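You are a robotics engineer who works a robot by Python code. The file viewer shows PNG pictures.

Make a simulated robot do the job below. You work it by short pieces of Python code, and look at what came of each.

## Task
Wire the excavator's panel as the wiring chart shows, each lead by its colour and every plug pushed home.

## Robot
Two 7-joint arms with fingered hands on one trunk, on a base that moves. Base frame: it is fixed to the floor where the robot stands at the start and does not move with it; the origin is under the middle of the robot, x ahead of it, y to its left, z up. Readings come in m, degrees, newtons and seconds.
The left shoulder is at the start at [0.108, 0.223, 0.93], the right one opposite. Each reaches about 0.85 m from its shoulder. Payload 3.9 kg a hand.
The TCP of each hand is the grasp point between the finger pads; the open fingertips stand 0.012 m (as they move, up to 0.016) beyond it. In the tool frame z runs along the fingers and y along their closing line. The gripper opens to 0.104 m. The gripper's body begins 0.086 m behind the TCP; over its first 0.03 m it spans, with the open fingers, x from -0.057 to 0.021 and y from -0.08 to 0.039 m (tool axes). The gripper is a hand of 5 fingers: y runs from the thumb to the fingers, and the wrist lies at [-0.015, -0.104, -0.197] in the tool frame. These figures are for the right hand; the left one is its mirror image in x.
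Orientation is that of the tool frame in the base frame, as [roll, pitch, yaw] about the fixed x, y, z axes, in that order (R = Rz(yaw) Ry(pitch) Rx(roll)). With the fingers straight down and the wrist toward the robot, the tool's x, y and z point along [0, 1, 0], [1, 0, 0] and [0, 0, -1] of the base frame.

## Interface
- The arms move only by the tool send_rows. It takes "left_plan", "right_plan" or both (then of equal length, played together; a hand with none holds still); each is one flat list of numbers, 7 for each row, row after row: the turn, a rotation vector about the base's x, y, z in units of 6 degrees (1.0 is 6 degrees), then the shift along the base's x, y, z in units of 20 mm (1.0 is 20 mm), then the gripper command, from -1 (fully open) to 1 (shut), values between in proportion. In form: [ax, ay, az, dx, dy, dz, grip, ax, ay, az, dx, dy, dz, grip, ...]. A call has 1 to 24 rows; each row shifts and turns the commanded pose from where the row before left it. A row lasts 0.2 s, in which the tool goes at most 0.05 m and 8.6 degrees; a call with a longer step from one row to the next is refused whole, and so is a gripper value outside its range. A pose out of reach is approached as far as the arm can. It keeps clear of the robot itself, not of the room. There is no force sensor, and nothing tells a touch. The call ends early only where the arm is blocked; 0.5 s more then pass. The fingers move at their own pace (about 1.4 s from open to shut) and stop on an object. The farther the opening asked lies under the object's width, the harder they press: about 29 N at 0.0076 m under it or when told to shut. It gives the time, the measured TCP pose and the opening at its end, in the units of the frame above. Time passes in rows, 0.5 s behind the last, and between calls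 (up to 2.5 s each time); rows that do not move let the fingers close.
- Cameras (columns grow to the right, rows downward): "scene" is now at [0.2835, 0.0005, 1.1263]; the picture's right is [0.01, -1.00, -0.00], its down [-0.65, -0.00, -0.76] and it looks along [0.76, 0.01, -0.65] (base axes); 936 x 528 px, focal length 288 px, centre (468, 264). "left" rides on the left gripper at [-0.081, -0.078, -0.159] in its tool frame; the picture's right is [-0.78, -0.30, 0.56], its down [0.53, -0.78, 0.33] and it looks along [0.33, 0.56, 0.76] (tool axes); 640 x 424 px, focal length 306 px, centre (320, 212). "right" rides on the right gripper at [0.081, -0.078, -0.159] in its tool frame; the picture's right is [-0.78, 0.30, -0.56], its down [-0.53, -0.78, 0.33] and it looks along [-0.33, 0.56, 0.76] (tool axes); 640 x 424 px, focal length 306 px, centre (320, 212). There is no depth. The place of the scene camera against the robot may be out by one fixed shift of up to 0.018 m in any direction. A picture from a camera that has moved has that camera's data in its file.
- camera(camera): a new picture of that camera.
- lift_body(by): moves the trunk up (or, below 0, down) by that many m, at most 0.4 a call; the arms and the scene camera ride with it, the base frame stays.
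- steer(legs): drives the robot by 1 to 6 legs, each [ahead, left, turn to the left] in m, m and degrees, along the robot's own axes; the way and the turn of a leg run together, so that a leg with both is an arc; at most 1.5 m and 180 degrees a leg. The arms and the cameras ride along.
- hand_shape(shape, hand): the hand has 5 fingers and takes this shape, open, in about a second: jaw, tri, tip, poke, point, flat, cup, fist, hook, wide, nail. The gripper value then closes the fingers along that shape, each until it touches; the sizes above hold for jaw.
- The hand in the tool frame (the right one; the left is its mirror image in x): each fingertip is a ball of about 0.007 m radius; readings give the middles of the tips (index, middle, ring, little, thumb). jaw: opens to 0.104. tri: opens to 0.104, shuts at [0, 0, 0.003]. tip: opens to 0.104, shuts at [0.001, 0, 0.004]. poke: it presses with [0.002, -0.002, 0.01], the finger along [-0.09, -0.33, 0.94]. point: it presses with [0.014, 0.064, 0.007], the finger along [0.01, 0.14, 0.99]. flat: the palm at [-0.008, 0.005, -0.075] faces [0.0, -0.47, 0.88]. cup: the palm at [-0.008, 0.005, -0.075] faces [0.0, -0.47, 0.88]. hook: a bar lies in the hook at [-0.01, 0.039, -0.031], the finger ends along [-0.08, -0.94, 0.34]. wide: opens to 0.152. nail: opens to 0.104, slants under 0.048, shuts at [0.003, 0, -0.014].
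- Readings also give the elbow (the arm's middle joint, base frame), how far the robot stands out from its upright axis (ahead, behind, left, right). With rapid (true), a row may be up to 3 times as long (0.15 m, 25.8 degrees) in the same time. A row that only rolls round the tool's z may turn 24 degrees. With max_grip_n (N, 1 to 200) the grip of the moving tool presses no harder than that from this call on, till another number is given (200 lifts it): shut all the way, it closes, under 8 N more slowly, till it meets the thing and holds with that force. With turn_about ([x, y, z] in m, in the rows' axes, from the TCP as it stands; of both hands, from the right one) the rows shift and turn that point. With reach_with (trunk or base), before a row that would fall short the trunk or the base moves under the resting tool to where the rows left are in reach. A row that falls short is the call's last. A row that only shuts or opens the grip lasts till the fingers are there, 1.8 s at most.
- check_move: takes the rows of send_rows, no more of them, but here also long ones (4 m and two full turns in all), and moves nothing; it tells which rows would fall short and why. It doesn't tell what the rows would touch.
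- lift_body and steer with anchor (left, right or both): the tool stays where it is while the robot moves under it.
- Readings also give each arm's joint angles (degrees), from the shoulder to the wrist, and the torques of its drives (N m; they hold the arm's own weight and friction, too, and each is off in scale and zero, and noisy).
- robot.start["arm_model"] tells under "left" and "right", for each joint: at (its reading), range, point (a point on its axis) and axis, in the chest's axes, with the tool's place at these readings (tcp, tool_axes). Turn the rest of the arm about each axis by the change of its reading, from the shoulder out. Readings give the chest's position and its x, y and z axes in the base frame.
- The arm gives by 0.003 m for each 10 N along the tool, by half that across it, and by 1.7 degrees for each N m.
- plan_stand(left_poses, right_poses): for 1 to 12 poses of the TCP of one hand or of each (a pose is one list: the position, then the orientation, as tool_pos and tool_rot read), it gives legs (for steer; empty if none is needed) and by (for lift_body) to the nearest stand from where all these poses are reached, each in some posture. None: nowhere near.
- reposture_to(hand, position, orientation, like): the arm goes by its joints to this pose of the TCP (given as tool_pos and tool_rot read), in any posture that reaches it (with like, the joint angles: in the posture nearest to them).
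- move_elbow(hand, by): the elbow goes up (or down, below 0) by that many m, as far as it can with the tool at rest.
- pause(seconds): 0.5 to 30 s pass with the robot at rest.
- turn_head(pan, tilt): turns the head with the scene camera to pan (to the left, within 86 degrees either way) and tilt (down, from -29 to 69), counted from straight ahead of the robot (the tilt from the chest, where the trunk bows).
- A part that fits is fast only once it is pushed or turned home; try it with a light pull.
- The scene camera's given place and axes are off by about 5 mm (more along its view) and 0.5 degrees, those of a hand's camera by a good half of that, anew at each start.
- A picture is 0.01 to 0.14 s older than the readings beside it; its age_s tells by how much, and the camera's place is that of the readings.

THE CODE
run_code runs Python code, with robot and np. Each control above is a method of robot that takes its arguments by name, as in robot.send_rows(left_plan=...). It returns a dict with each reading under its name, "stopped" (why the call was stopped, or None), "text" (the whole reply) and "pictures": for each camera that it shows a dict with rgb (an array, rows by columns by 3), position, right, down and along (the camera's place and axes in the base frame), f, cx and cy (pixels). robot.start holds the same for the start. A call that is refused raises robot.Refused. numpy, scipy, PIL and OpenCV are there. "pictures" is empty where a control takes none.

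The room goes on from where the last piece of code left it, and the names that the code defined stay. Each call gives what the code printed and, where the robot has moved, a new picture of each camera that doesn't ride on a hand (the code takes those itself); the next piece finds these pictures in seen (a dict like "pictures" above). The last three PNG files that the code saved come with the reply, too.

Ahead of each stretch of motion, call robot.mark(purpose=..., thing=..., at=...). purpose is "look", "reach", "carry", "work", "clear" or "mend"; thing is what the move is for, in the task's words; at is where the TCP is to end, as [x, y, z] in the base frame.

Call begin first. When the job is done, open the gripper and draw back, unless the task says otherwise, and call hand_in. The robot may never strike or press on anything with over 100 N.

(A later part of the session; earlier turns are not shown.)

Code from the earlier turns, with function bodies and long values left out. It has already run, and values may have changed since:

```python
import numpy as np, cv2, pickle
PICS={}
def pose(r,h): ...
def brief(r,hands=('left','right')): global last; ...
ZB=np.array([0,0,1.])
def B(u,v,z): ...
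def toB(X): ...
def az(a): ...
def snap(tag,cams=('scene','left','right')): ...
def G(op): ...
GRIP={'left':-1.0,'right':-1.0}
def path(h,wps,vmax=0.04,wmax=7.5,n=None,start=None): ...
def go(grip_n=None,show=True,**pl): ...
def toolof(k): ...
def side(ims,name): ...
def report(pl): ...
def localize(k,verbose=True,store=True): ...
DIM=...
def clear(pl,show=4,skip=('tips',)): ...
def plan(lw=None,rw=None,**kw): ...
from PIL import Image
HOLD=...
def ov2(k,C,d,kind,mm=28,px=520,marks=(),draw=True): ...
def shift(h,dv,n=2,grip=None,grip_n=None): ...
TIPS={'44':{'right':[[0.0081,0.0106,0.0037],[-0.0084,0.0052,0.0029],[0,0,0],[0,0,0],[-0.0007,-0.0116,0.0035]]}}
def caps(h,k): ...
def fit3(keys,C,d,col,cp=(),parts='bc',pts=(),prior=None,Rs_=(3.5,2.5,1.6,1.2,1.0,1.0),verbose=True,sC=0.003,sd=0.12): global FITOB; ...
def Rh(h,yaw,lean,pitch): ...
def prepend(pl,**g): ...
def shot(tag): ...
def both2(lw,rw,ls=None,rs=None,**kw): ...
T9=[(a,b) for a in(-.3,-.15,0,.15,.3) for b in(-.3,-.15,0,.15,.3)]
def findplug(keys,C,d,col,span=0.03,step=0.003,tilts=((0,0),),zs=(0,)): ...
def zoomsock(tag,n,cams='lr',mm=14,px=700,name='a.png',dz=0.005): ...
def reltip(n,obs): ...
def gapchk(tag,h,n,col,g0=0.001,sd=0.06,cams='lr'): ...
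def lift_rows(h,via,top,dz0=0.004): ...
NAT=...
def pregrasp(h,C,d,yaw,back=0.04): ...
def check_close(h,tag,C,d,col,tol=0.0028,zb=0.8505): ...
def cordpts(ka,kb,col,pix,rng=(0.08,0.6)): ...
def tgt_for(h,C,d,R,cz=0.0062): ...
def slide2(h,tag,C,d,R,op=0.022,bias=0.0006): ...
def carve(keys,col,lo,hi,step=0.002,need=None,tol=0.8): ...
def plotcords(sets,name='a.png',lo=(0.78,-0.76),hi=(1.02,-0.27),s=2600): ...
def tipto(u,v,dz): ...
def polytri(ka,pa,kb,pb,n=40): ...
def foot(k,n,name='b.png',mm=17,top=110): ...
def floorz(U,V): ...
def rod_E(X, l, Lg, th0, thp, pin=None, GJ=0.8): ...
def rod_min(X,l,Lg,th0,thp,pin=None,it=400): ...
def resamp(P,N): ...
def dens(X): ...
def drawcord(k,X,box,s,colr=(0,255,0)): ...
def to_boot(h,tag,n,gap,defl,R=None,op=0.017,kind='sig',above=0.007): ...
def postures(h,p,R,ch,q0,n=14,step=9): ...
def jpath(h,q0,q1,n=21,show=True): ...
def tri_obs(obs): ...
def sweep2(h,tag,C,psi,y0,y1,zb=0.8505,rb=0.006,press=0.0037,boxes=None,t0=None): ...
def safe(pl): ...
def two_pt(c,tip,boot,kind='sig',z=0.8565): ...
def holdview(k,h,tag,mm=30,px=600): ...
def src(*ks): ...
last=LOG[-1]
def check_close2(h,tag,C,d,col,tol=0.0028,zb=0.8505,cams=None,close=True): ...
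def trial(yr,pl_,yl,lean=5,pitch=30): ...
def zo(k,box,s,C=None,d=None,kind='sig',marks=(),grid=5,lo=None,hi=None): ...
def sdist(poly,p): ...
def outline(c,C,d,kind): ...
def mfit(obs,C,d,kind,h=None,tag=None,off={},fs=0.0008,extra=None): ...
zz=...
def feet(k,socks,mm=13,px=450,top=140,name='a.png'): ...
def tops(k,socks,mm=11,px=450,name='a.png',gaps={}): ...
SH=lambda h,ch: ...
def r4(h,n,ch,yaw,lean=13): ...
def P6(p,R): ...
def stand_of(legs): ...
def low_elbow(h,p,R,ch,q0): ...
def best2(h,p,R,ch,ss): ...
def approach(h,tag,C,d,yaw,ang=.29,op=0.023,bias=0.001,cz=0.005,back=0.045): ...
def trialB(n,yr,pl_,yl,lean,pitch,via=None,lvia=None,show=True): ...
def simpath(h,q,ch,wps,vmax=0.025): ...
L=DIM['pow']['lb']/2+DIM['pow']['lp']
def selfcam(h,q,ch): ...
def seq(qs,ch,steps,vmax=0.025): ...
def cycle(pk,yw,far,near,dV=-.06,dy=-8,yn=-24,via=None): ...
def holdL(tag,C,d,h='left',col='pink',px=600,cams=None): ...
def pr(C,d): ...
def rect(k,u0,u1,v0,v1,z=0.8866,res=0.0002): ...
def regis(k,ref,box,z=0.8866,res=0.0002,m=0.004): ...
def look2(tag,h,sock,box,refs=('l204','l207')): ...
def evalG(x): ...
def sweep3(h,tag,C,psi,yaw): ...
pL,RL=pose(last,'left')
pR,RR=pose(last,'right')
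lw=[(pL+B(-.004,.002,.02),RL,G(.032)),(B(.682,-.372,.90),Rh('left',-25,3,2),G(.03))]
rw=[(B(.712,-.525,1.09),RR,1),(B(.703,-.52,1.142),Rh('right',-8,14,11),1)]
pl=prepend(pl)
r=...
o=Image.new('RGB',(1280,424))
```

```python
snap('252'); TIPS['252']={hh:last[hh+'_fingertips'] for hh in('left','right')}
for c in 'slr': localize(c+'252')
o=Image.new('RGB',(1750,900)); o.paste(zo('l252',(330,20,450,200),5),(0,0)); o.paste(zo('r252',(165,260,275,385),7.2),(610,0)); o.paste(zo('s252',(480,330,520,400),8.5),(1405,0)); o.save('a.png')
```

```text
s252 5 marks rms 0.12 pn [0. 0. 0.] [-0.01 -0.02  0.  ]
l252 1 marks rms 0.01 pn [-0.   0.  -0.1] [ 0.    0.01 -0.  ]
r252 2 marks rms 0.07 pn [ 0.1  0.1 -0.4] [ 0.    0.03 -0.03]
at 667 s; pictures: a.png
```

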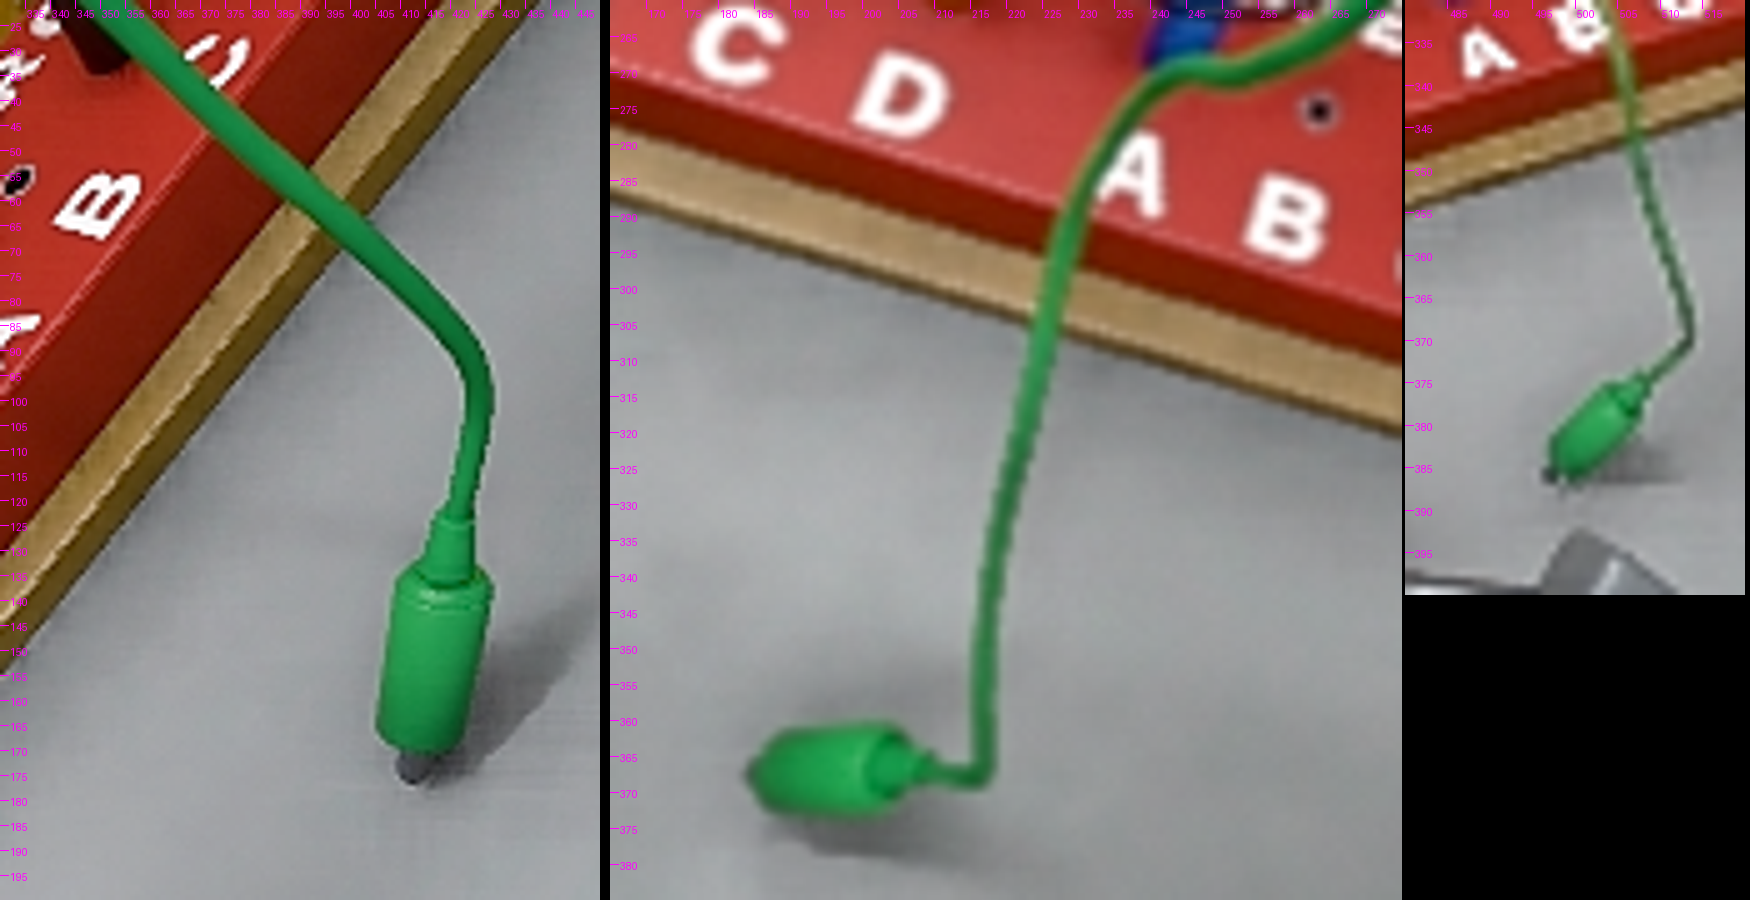

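```python
Xt=tri_obs([('r252',184,367.5),('l252',412.5,176),('s252',496.8,386)]); Xb=tri_obs([('s252',508,375),('r252',208,367),('l252',420.5,123.5)])
dd=(Xt-Xb)/np.linalg.norm(Xt-Xb); print(np.linalg.norm(Xt-Xb),toB(dd),np.degrees(np.arccos(-dd[2])))
polytri('l252',[(424,110),(425.5,97),(419,86),(405,72),(385,54),(365,37),(348,22)],'r252',[(208,367),(215,368.5),(217.5,365),(217,355),(218.5,338),(222,320),(226,302),(230,286),(237,274),(245,269.5)])
print(last['t'],PICS['l252']['state']['t'],PICS['r252']['state']['t'],PICS['s252']['state']['t'])
```

```text
[ 0.7004 -0.4648  0.8535] [('r252', [0.1, -0.01]), ('l252', [-0.02, -0.76]), ('s252', [-0.18, 0.26])]
[ 0.6988 -0.4895  0.8889] [('s252', [0.08, -0.17]), ('r252', [-0.33, -0.32]), ('l252', [0.79, 0.16])]
0.04312387647156544 [ 0.0364  0.5719 -0.8195] 34.96135446335904
(424, 110) [[0.6962, -0.4936, 0.013], [0.7037, -0.4993, 0.003]]
(425.5, 97) [[0.6938, -0.4964, 0.0233]]
(419, 86) [[0.6901, -0.4921, 0.0392], [0.6964, -0.497, 0.0318]]
(405, 72) [[0.6985, -0.4933, 0.047]]
(385, 54) [[0.703, -0.4895, 0.0636]]
(365, 37) [[0.7079, -0.4863, 0.0775]]
(348, 22) [[0.7126, -0.4845, 0.088]]
Traceback (most recent call last):
  File "code502", line 4, in <module>
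    print(last['t'],PICS['l252']['state']['t'],PICS['r252']['state']['t'],PICS['s252']['state']['t'])
                    ~~~~~~~~~~~~~~~~~~~~~^^^^^
KeyError: 't'
at 667 s; pictures: none, as the robot has not moved
```

```python
lw=[(B(.698,-.42,.888),Rh('left',0,9,2),G(.027))]
pl=plan(lw=lw,vmax=0.014,wmax=5)
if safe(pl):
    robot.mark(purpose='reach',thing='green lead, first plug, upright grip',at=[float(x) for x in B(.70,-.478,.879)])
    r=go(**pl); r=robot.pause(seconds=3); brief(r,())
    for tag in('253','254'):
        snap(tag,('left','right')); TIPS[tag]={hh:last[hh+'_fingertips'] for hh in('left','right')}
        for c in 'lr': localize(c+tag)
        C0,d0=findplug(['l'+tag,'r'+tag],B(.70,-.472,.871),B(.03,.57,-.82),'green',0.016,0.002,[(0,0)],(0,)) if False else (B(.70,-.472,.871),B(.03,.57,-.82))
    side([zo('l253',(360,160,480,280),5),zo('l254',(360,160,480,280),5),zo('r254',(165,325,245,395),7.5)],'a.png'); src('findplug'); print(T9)
```

```text
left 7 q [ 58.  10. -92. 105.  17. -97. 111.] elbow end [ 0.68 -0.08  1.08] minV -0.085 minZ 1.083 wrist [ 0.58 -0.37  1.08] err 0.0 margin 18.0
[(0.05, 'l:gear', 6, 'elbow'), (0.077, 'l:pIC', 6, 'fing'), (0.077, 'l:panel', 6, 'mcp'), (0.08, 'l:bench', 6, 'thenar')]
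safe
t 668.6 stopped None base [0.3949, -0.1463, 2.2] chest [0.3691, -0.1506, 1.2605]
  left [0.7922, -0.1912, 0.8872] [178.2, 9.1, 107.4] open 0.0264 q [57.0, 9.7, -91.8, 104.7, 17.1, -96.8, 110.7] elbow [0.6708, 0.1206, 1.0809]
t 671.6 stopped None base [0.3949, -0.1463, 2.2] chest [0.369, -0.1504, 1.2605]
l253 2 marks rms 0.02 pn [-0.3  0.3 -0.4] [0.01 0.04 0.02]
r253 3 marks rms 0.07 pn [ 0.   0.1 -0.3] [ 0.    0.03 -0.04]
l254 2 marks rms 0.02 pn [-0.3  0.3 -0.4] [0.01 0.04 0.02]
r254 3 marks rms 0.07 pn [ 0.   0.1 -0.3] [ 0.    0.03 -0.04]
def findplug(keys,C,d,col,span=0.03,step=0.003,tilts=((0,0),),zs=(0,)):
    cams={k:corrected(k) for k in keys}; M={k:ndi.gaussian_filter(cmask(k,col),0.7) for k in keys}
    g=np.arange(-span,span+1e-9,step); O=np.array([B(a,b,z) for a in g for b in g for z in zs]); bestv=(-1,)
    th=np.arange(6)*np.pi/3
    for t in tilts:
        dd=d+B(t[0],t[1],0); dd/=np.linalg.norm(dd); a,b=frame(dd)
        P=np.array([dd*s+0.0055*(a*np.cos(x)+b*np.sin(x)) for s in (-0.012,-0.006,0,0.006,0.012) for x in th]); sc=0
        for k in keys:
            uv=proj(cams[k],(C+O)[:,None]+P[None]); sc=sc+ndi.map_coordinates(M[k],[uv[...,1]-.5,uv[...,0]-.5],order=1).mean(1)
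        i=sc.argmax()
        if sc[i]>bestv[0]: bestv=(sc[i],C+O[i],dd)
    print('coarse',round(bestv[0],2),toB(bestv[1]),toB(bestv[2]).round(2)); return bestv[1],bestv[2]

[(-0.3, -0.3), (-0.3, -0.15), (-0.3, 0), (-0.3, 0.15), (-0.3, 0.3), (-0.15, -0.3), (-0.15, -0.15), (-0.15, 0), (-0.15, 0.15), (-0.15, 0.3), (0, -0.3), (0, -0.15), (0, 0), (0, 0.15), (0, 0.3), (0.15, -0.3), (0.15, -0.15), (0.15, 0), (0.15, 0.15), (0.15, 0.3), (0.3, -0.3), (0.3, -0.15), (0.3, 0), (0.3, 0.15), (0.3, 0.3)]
at 672 s; pictures: scene, a.png
```

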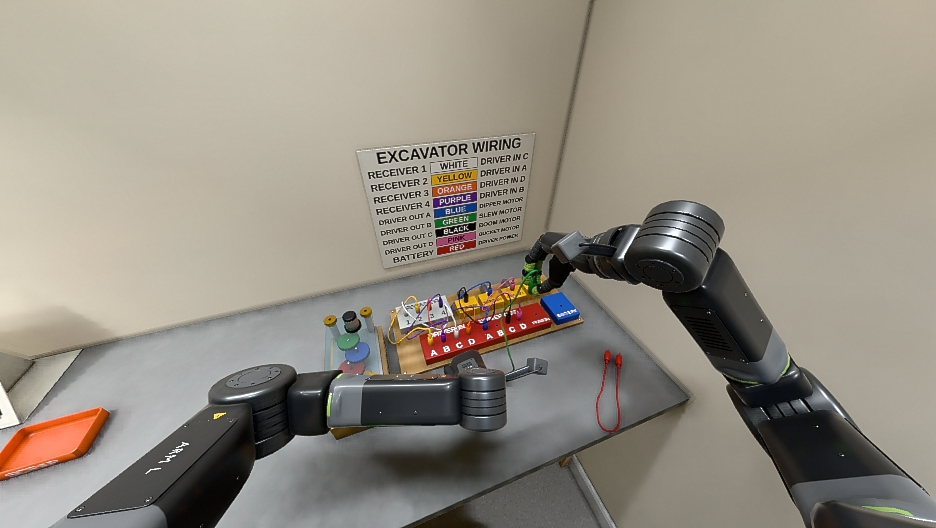

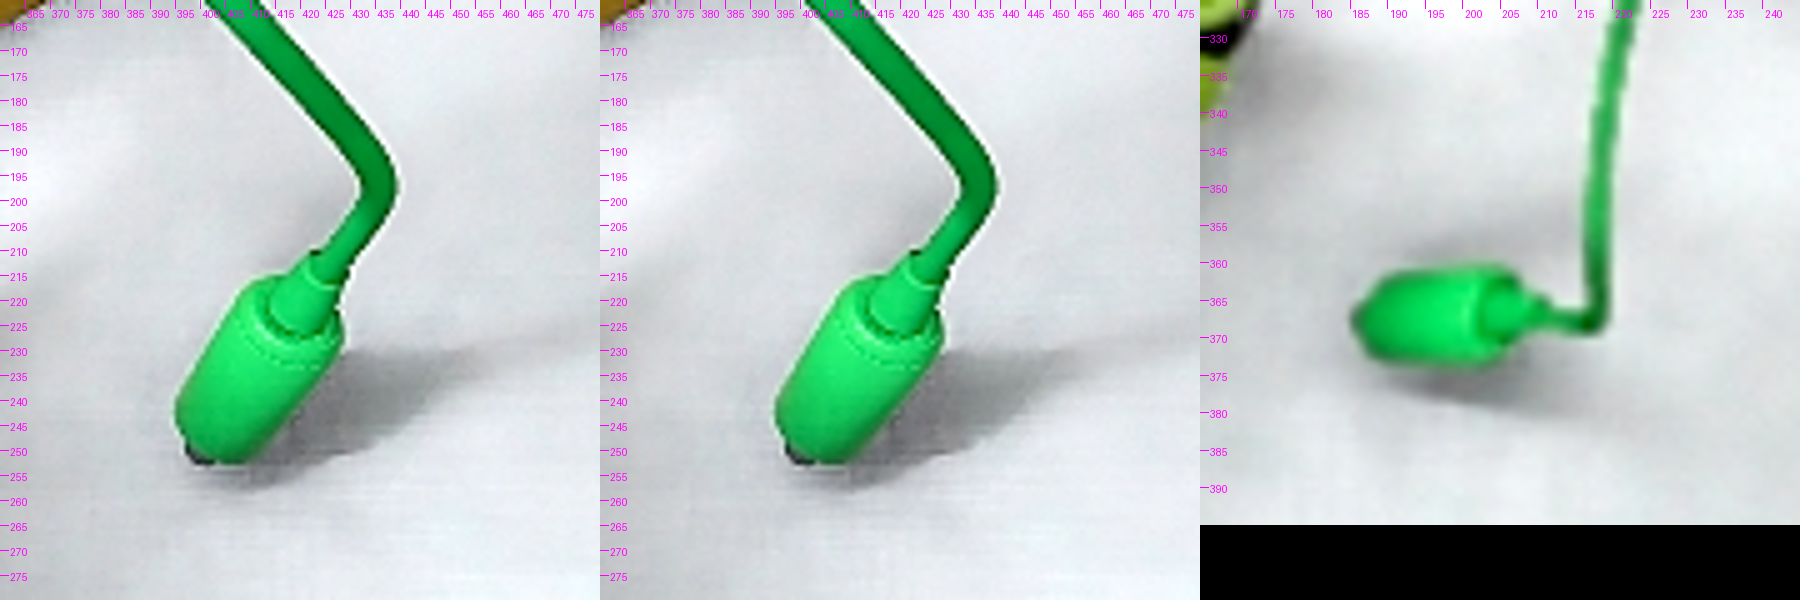

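```python
Xt=tri_obs([('r254',185.5,367.5),('l254',399.5,251)]); Xb=tri_obs([('r254',209.5,367),('l254',425,213.5)])
dd=(Xt-Xb)/np.linalg.norm(Xt-Xb)
Ct_,dt_=fit3(['l254','r254'],Xb+dd*0.022,dd,'green',(),parts='bc',sd=0.2); print('tip',toB(Ct_+dt_*L).round(4),np.degrees(np.arccos(-dt_[2])))
side([ov2(k,Ct_,dt_,'pow',mm=35,px=500) for k in('l254','r254')],'a.png')
cord=np.array([B(.6962,-.4946,.8996),B(.6938,-.4974,.91),B(.6985,-.4943,.9336),B(.703,-.4905,.9502),B(.7079,-.4873,.964),B(.7126,-.4855,.9746)])
for yaw,lean in ((0,8),(0,12),(12,8),(20,8)):
    Rg=Rh('left',yaw,lean,3); dtl=Rg.T@dt_; tg=Ct_-Rg@np.array([.0022,0.0003,.008])
    print(yaw,lean,dtl.round(2),toB(tg).round(4),((cord-tg)@Rg*1000).round().tolist())
```

```text
[ 0.7006 -0.4665  0.8537] [('r254', [0.03, -0.0]), ('l254', [-0.04, 0.03])]
[ 0.6982 -0.4914  0.8915] [('r254', [-0.13, -0.04]), ('l254', [0.26, -0.12])]
fit n [42, 41] rms 0.74 C [ 0.6998 -0.4786  0.8711] d [ 0.039  0.565 -0.824] sd mm [0.13 0.09 0.33] deg [0.5 0.3]
tip [ 0.7007 -0.4661  0.8528] 34.49402332643389
0 8 [ 0.67 -0.    0.74] [ 0.6991 -0.4797  0.8793] [[-18.0, -2.0, -18.0], [-22.0, -4.0, -28.0], [-22.0, 2.0, -52.0], [-21.0, 8.0, -68.0], [-19.0, 13.0, -82.0], [-19.0, 18.0, -93.0]]
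0 12 [ 0.72 -0.    0.69] [ 0.6991 -0.4791  0.8794] [[-19.0, -2.0, -17.0], [-24.0, -4.0, -26.0], [-26.0, 2.0, -50.0], [-26.0, 8.0, -67.0], [-25.0, 13.0, -80.0], [-26.0, 18.0, -91.0]]
12 8 [0.65 0.11 0.75] [ 0.6993 -0.4798  0.8793] [[-17.0, -5.0, -18.0], [-20.0, -7.0, -29.0], [-21.0, -1.0, -52.0], [-21.0, 5.0, -68.0], [-21.0, 11.0, -82.0], [-21.0, 17.0, -92.0]]
20 8 [0.63 0.19 0.75] [ 0.6995 -0.4799  0.8793] [[-15.0, -7.0, -19.0], [-19.0, -10.0, -29.0], [-21.0, -3.0, -52.0], [-21.0, 3.0, -69.0], [-21.0, 10.0, -82.0], [-23.0, 15.0, -92.0]]
at 672 s; pictures: a.png
```

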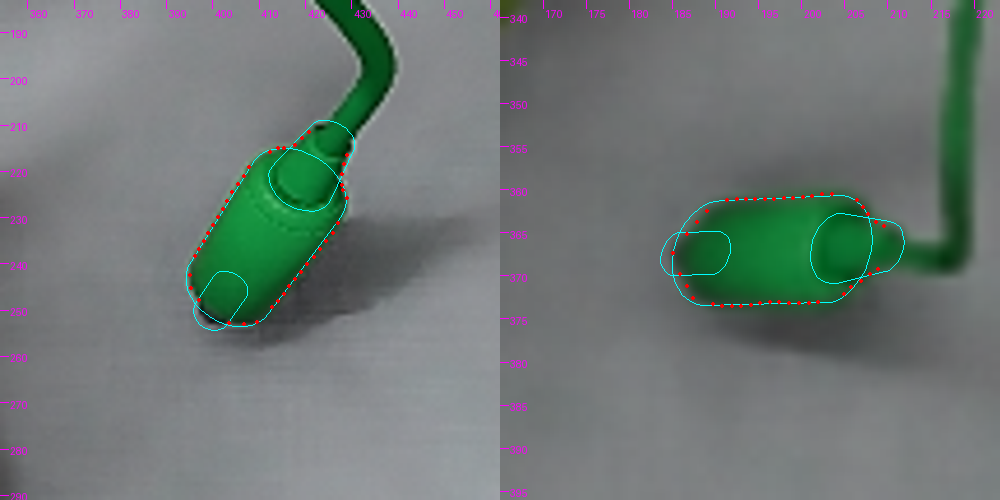

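```python
shot('255')
from PIL import Image
Image.fromarray(PICS['s255']['rgb']).save('s.png')
o=Image.new('RGB',(1280,424)); o.paste(Image.fromarray(PICS['l255']['rgb']),(0,0)); o.paste(Image.fromarray(PICS['r255']['rgb']),(640,0)); o.save('b.png')
zz('255',Ct_,dt_,'pow',[],cams='lrs',mm=40)
print(toB(Ct_),toB(dt_))
```

```text
[ 0.6998 -0.4786  0.8711] [ 0.0389  0.565  -0.8242]
at 672 s; pictures: s.png, b.png, a.png
```

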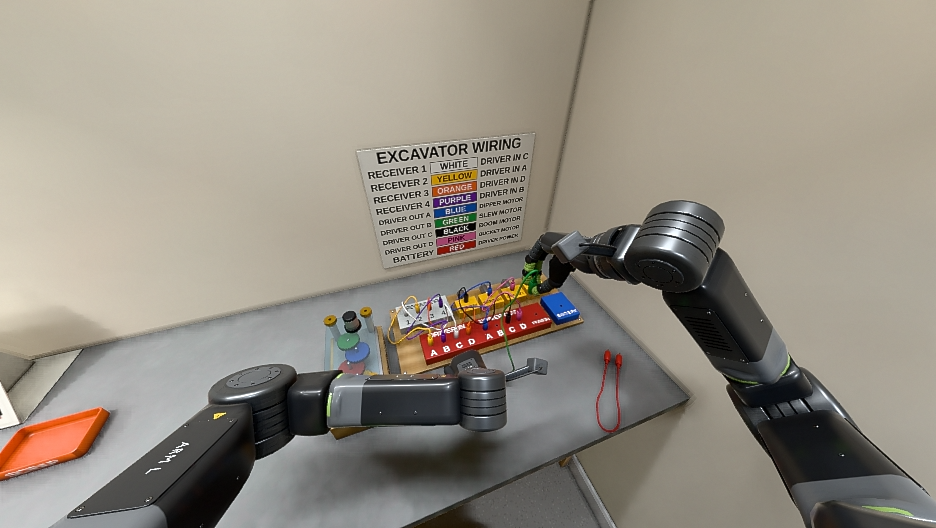

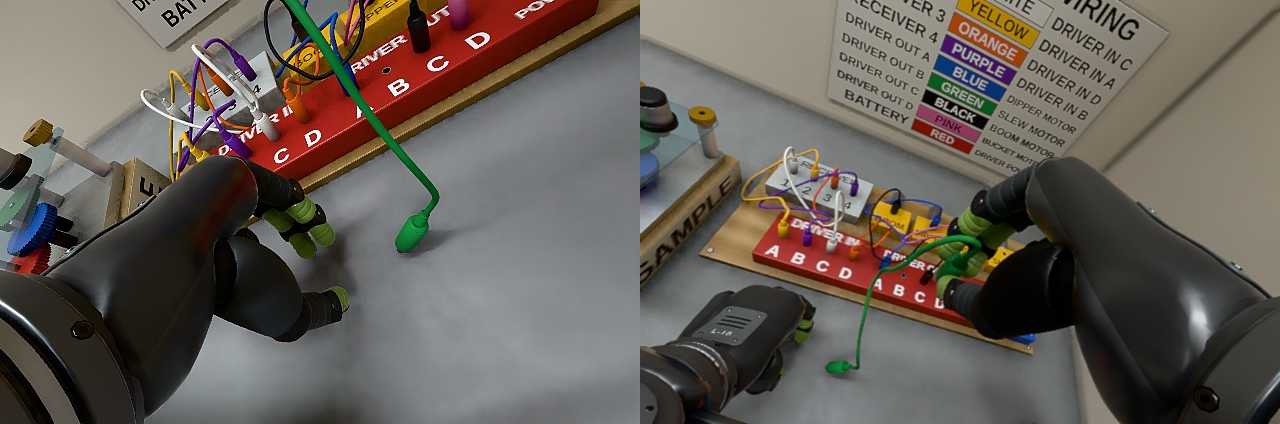

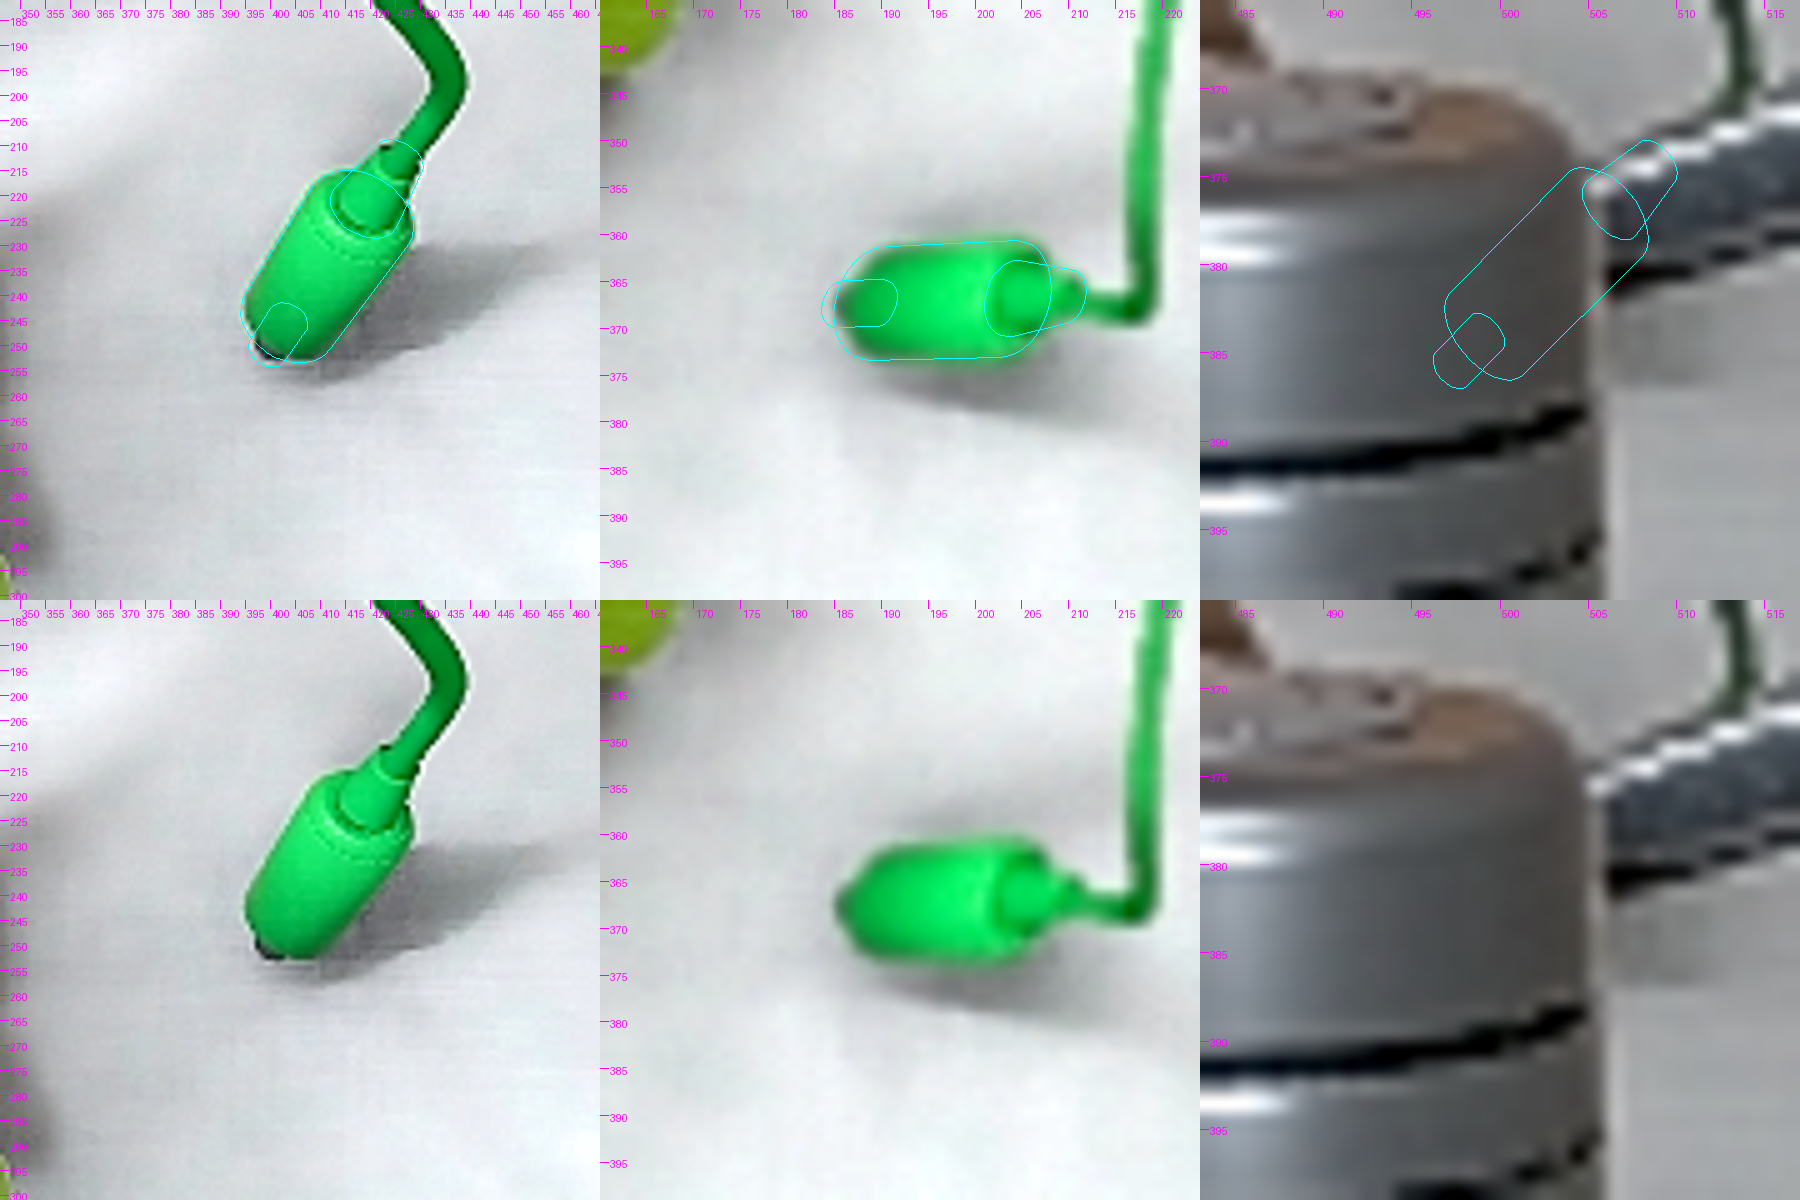

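```python
Rg=Rh('left',0,10,3); tg=Ct_-Rg@np.array([.0022,.0003,.008])
t,Rt=toolof('l255'); print(toB(t),toB(tg), toB(pose(last,'left')[0]))
print('plug in tool',Rg.T@dt_)
rows=path('left',[(tg+az(92)*.04+ZB*0.003,Rg,G(.027),0.02),(tg+az(92)*.014,Rg,G(.027),0.014),(tg,Rg,G(.027),0.009)],start=(t,Rt))
pl={'left':rows}; report(pl); clear(pl); safe(pl)
print(HOLD, NAT)
```

```text
[ 0.6989 -0.4203  0.8879] [ 0.6991 -0.4794  0.8794] [ 0.6987 -0.4192  0.8872]
plug in tool [ 0.6997 -0.0043  0.7145]
left 6 q [ 57.   0. -92.  93.  16. -94. 110.] elbow end [ 0.66 -0.14  1.08] minV -0.138 minZ 1.079 wrist [ 0.58 -0.43  1.07] err 0.0 margin 19.0
[(0.044, 'l:gear', 2, 'elbow'), (0.071, 'l:bench', 2, 'thenar'), (0.072, 'l:panel', 3, 'mcp'), (0.077, 'l:pOA', 5, 'fing')]
safe
{'right': (array([-0.0019,  0.0048,  0.008 ]), array([-0.085 , -0.2238,  0.9709])), 'left': (array([ 0.0032,  0.0017, -0.0008]), array([ 0.3232, -0.3013,  0.8971]))} {'left': (array([-0.0012,  0.0005,  0.0065]), array([ 0.22 , -0.06 ,  0.973])), 'right': (array([0.0012, 0.0005, 0.0065]), array([-0.22 , -0.06 ,  0.973]))}
at 672 s; pictures: scene
```

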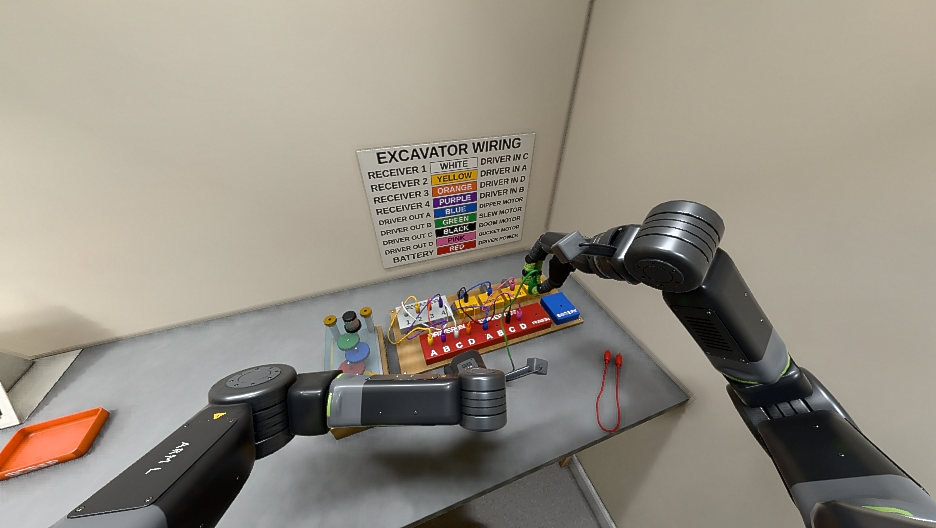

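```python
robot.mark(purpose='reach',thing='green lead, free plug',at=tg.tolist())
r=go(left=rows)
shot('256')
D=DIM['pow']
Cc,dc=fit3(['l256'],Ct_,dt_,'green',caps('left','256'),parts='bc',sd=0.2,prior=lambda C,d:((C+d*L)[2]-(Ct_+dt_*L)[2])/0.0008)
t,R=toolof('l256'); ct,dt=R.T@(Cc-t),R.T@dc; m=ct+dt*(0.0037-ct[2])/dt[2]; print('at fingertips',(m[:2]*1000).round(1),ct.round(4),dt.round(2),toB(Cc),toB(dc))
print(TIPS['256']['left'])
side([ov2('l256',Cc,dc,'pow',mm=40,px=600),ov2('l256',Cc,dc,'pow',mm=40,px=600,draw=False),ov2('r256',Cc,dc,'pow',mm=40,px=600)],'a.png')
```

```text
t 673.1 stopped None base [0.3949, -0.1463, 2.2] chest [0.3691, -0.151, 1.2605]
  left [0.8098, -0.2473, 0.879] [176.7, 10.0, 107.1] open 0.0264 q [56.8, 0.2, -92.3, 92.6, 15.4, -93.9, 110.7] elbow [0.6721, 0.0683, 1.0788]
fit n [11] rms 0.5 C [ 0.6987 -0.48    0.8712] d [ 0.048  0.558 -0.829] sd mm [1.38 1.02 1.11] deg [8.5 1.1]
at fingertips [-3.3  0.2] [0.0008 0.0003 0.008 ] [0.69 0.   0.72] [ 0.6987 -0.48    0.8712] [ 0.0485  0.5578 -0.8286]
[[-0.0079, 0.0206, 0.0034], [0.009, 0.0203, 0.0032], [0.0249, -0.0069, -0.0552], [0.0355, -0.0077, -0.0621], [0.0005, -0.0223, 0.0029]]
at 673 s; pictures: scene, a.png
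```

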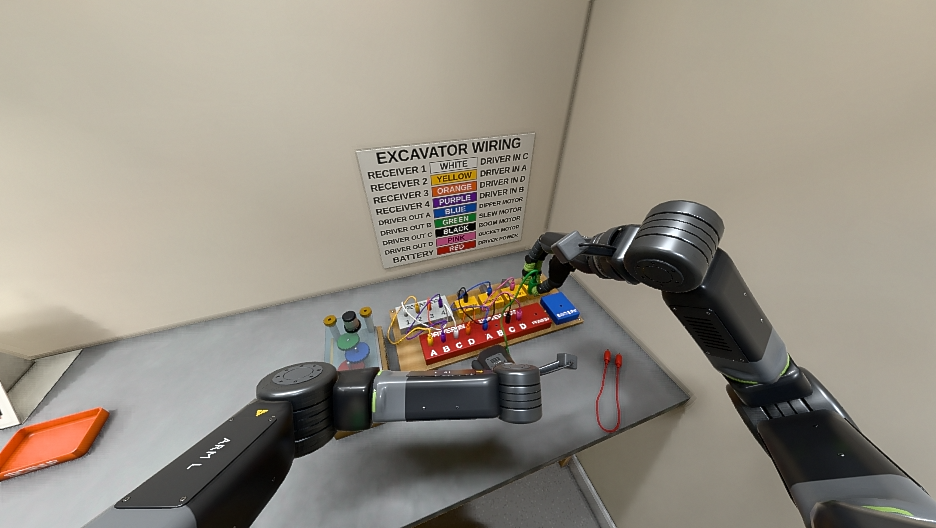

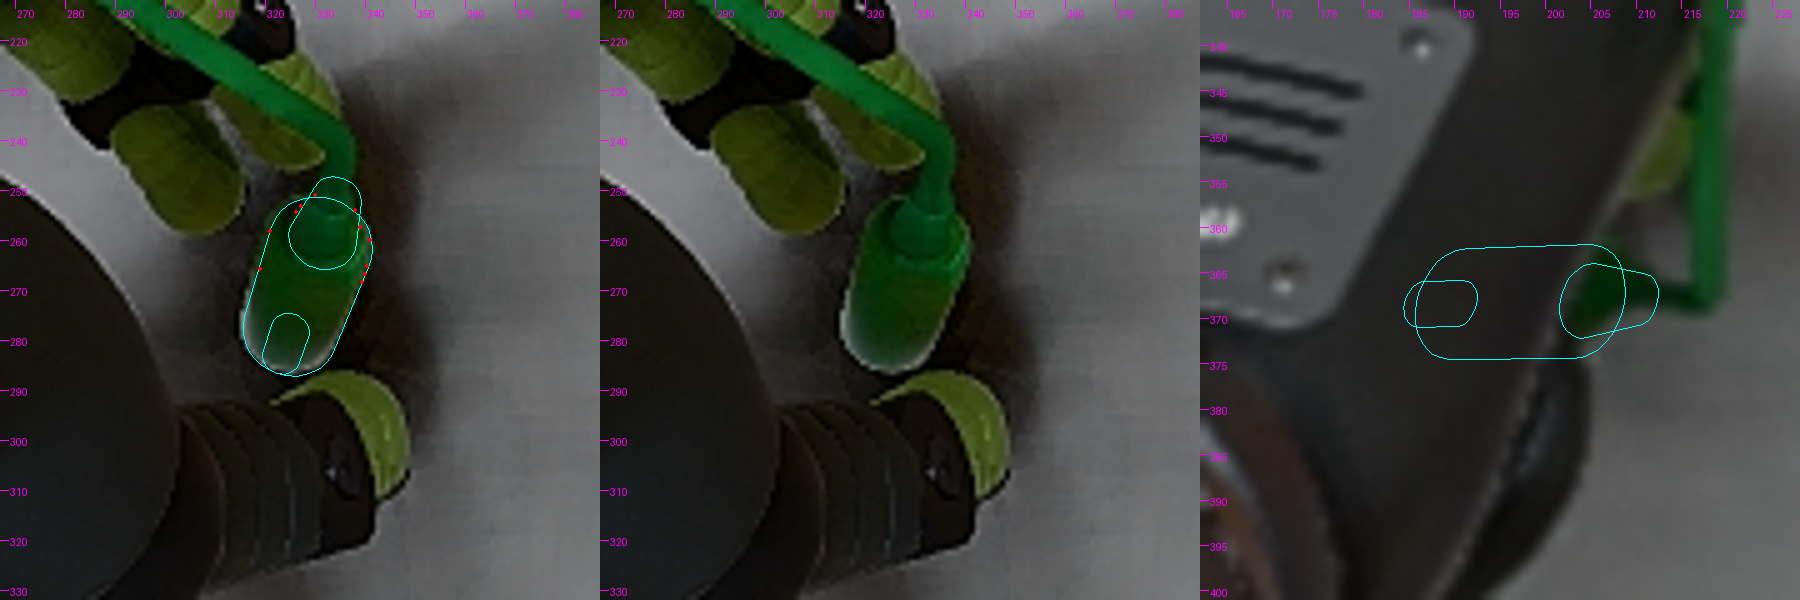

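```python
r=go(grip_n=3.5,left=np.array([[0,0,0,0,0,0,1.0]])); print(np.array(r['left_fingertips'])[[0,1,4]].tolist())
Cl,dl=holdL('257',Cc,dc,col='green')
Image.fromarray(np.hstack([PICS['l257']['rgb'],PICS['r257']['rgb']])).save('b.png')
print(np.linalg.norm(pose(last,'left')[0]-pose(last,'right')[0]))
```

```text
t 674.4 stopped None base [0.3949, -0.1463, 2.2] chest [0.369, -0.1508, 1.2605]
  left [0.8096, -0.2471, 0.8791] [176.7, 10.1, 107.0] open 0.0058 q [56.8, 0.2, -92.4, 92.7, 15.3, -93.9, 110.7] elbow [0.6721, 0.0683, 1.0788]
[[-0.009, 0.0135, 0.0041], [0.0086, 0.0108, 0.0037], [0.0, -0.0099, 0.0035]]
fit n [17] rms 0.64 C [ 0.7003 -0.4808  0.8706] d [ 0.106  0.515 -0.85 ] sd mm [1.01 1.   1.45] deg [7.2 0.6]
in tool [-0.2  1.9  9.1] [0.66 0.06 0.75]
0.26762251400059744
at 674 s; pictures: scene, a.png, b.png
```

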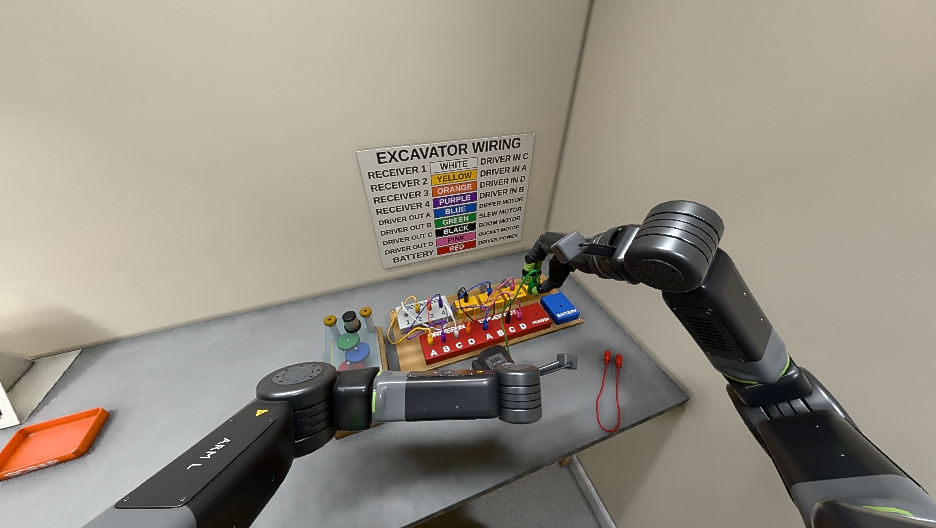

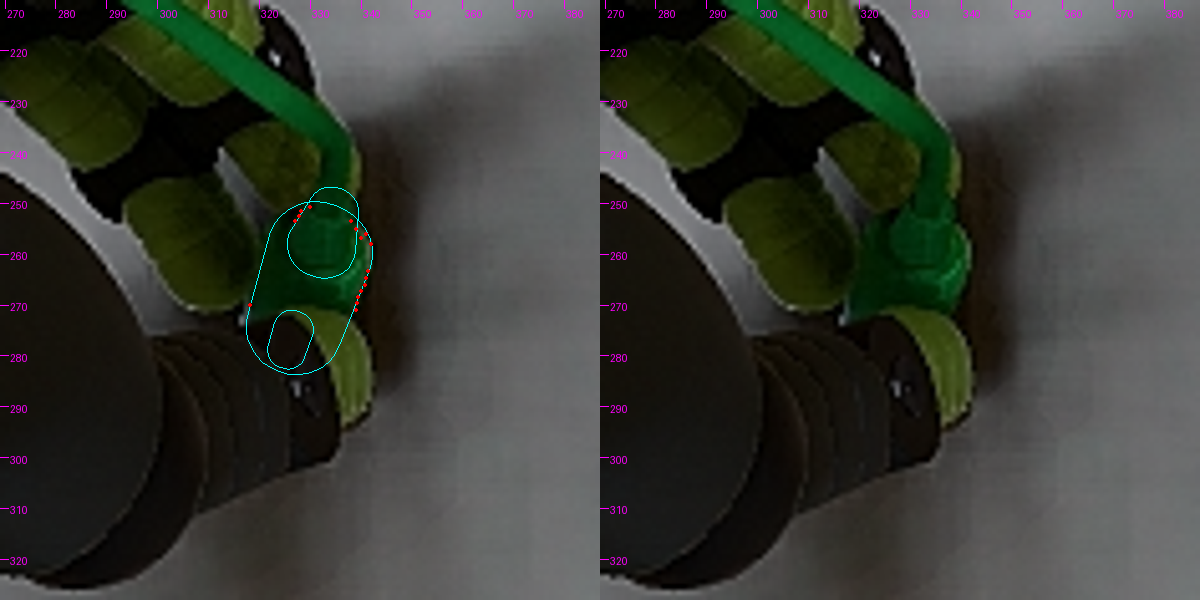

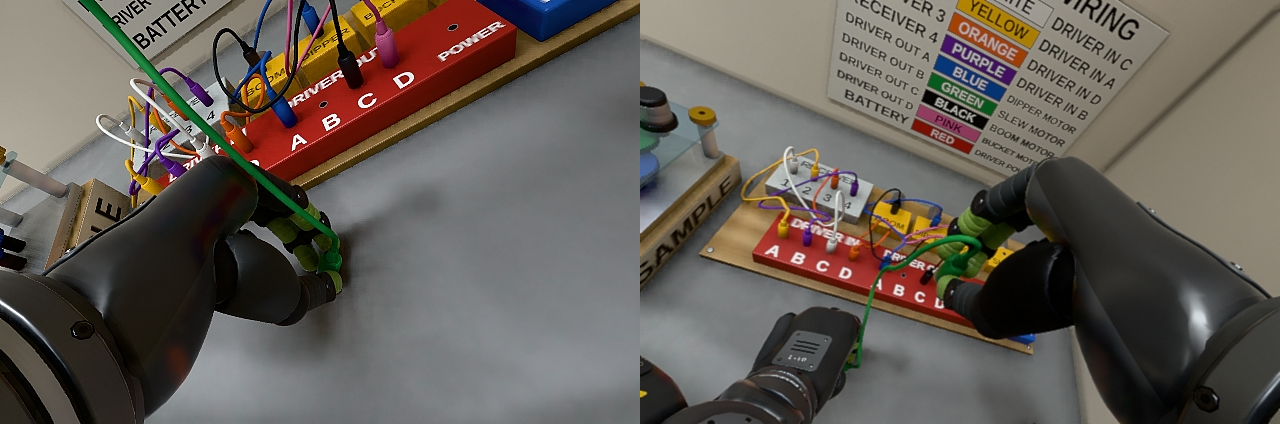

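```python
robot.mark(purpose='work',thing='green lead: turn the plug upright by its cord',at=(pose(last,'right')[0]+ZB*0.016).tolist())
r=shift('right',ZB*0.016,n=3)
print(np.array(r['left_fingertips'])[[0,1,4]].tolist())
Cl,dl=holdL('258',Cl,dl,col='green')
Image.fromarray(np.hstack([PICS['l258']['rgb'],PICS['r258']['rgb']])).save('b.png')
```

```text
t 675.5 stopped None base [0.3949, -0.1463, 2.2] chest [0.3691, -0.1508, 1.2605]
 moved mm [-0.1  0.3 15.6] asked [ 0.  0. 16.] F (array([-1.7, -1.2, -1.1]), array([ 0.72, -0.96,  0.37, -0.19,  0.06, -0.07,  0.04])) open 0.0056 [[0.0095, 0.0114, 0.004], [-0.0091, 0.0082, 0.0046], [0.0002, -0.0109, 0.0032]]
[[-0.009, 0.0135, 0.0041], [0.0086, 0.0108, 0.0037], [0.0, -0.0099, 0.0035]]
fit n [13] rms 0.4 C [ 0.7009 -0.4819  0.8713] d [ 0.183  0.444 -0.877] sd mm [1.03 1.32 1.94] deg [8.4 1.2]
in tool [-1.3  2.5  8.5] [0.59 0.13 0.8 ]
at 676 s; pictures: scene, a.png, b.png
```

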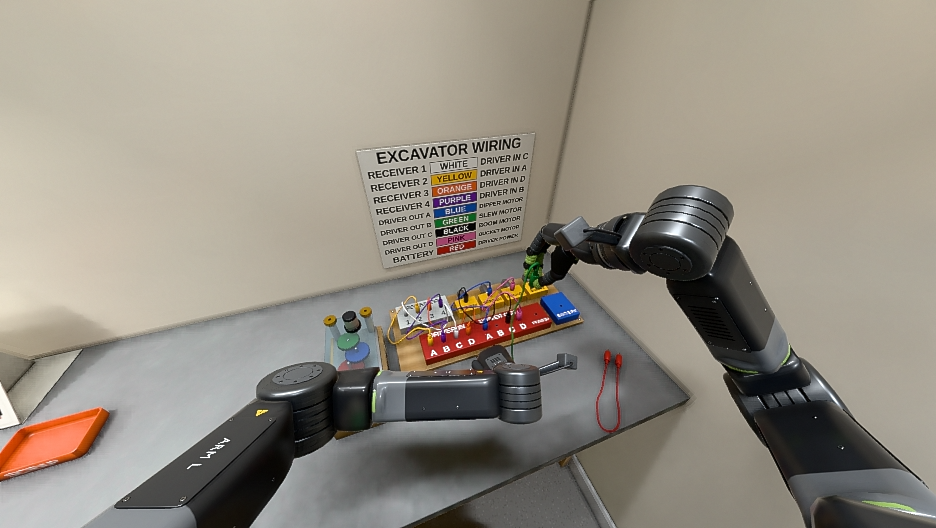

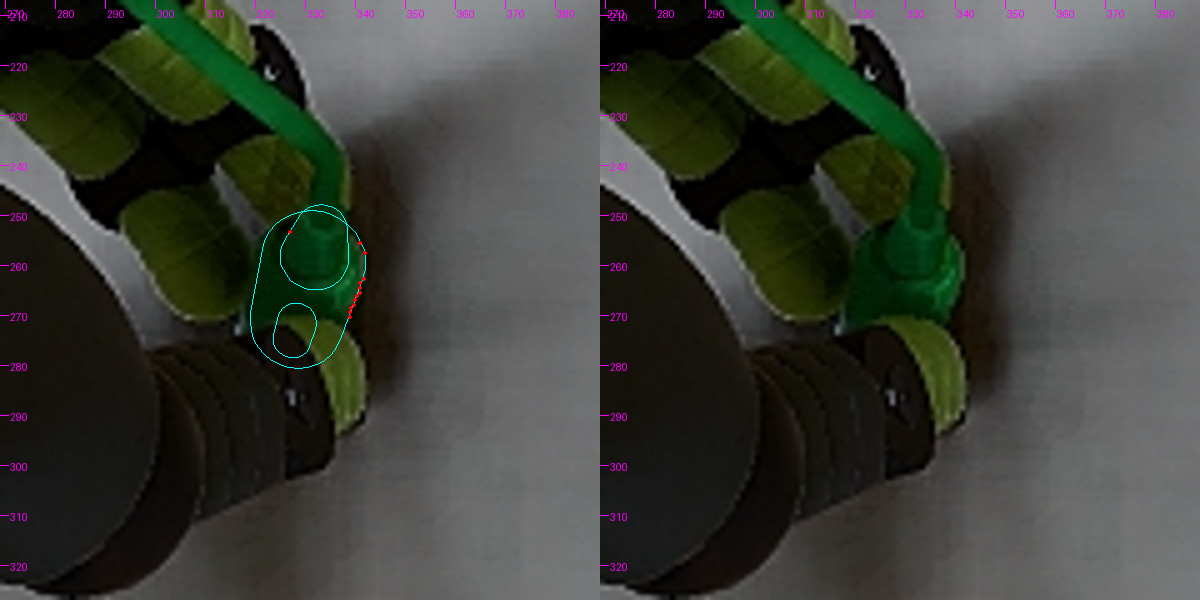

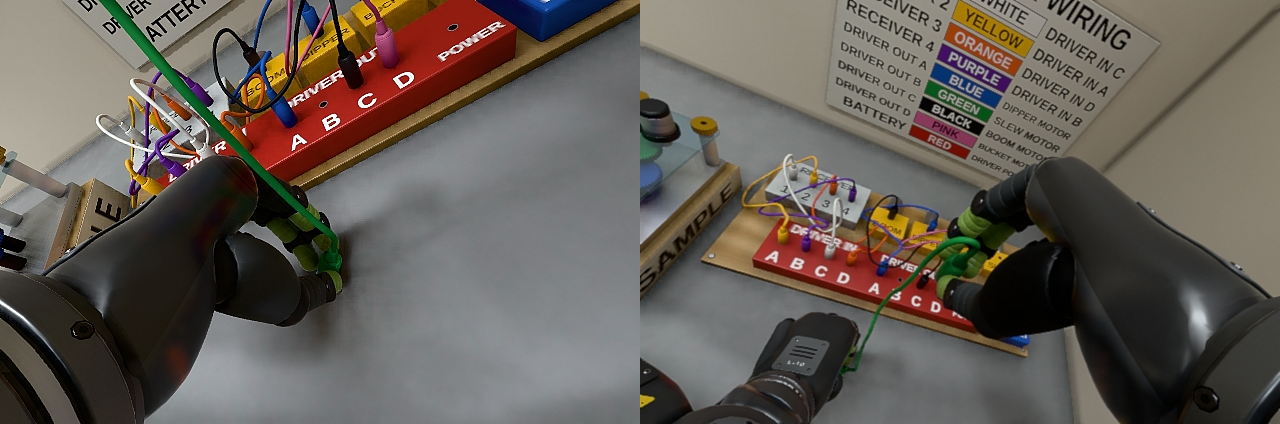

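```python
r=shift('right',ZB*0.009,n=2)
print(np.array(r['left_fingertips'])[[0,1,4]].tolist())
Cl,dl=holdL('259',Cl,dl,col='green')
Image.fromarray(np.hstack([PICS['l259']['rgb'],PICS['r259']['rgb']])).save('b.png')
```

```text
t 676.3 stopped None base [0.3949, -0.1463, 2.2] chest [0.3691, -0.1508, 1.2605]
 moved mm [-1.  -0.4  7.6] asked [0. 0. 9.] F (array([ 0.8,  0.9, -0. ]), array([ 0.03,  0.62, -0.12,  0.07, -0.08,  0.07, -0.01])) open 0.0055 [[0.0095, 0.0114, 0.004], [-0.0091, 0.0082, 0.0046], [0.0002, -0.0109, 0.0032]]
[[-0.009, 0.0135, 0.0041], [0.0086, 0.0108, 0.0037], [0.0, -0.0099, 0.0035]]
fit n [14] rms 0.48 C [ 0.7007 -0.4822  0.8729] d [ 0.209  0.435 -0.876] sd mm [0.76 1.12 1.89] deg [6.6 0.9]
in tool [-1.9  2.3  7.1] [0.58 0.16 0.8 ]
at 676 s; pictures: scene, a.png, b.png
```

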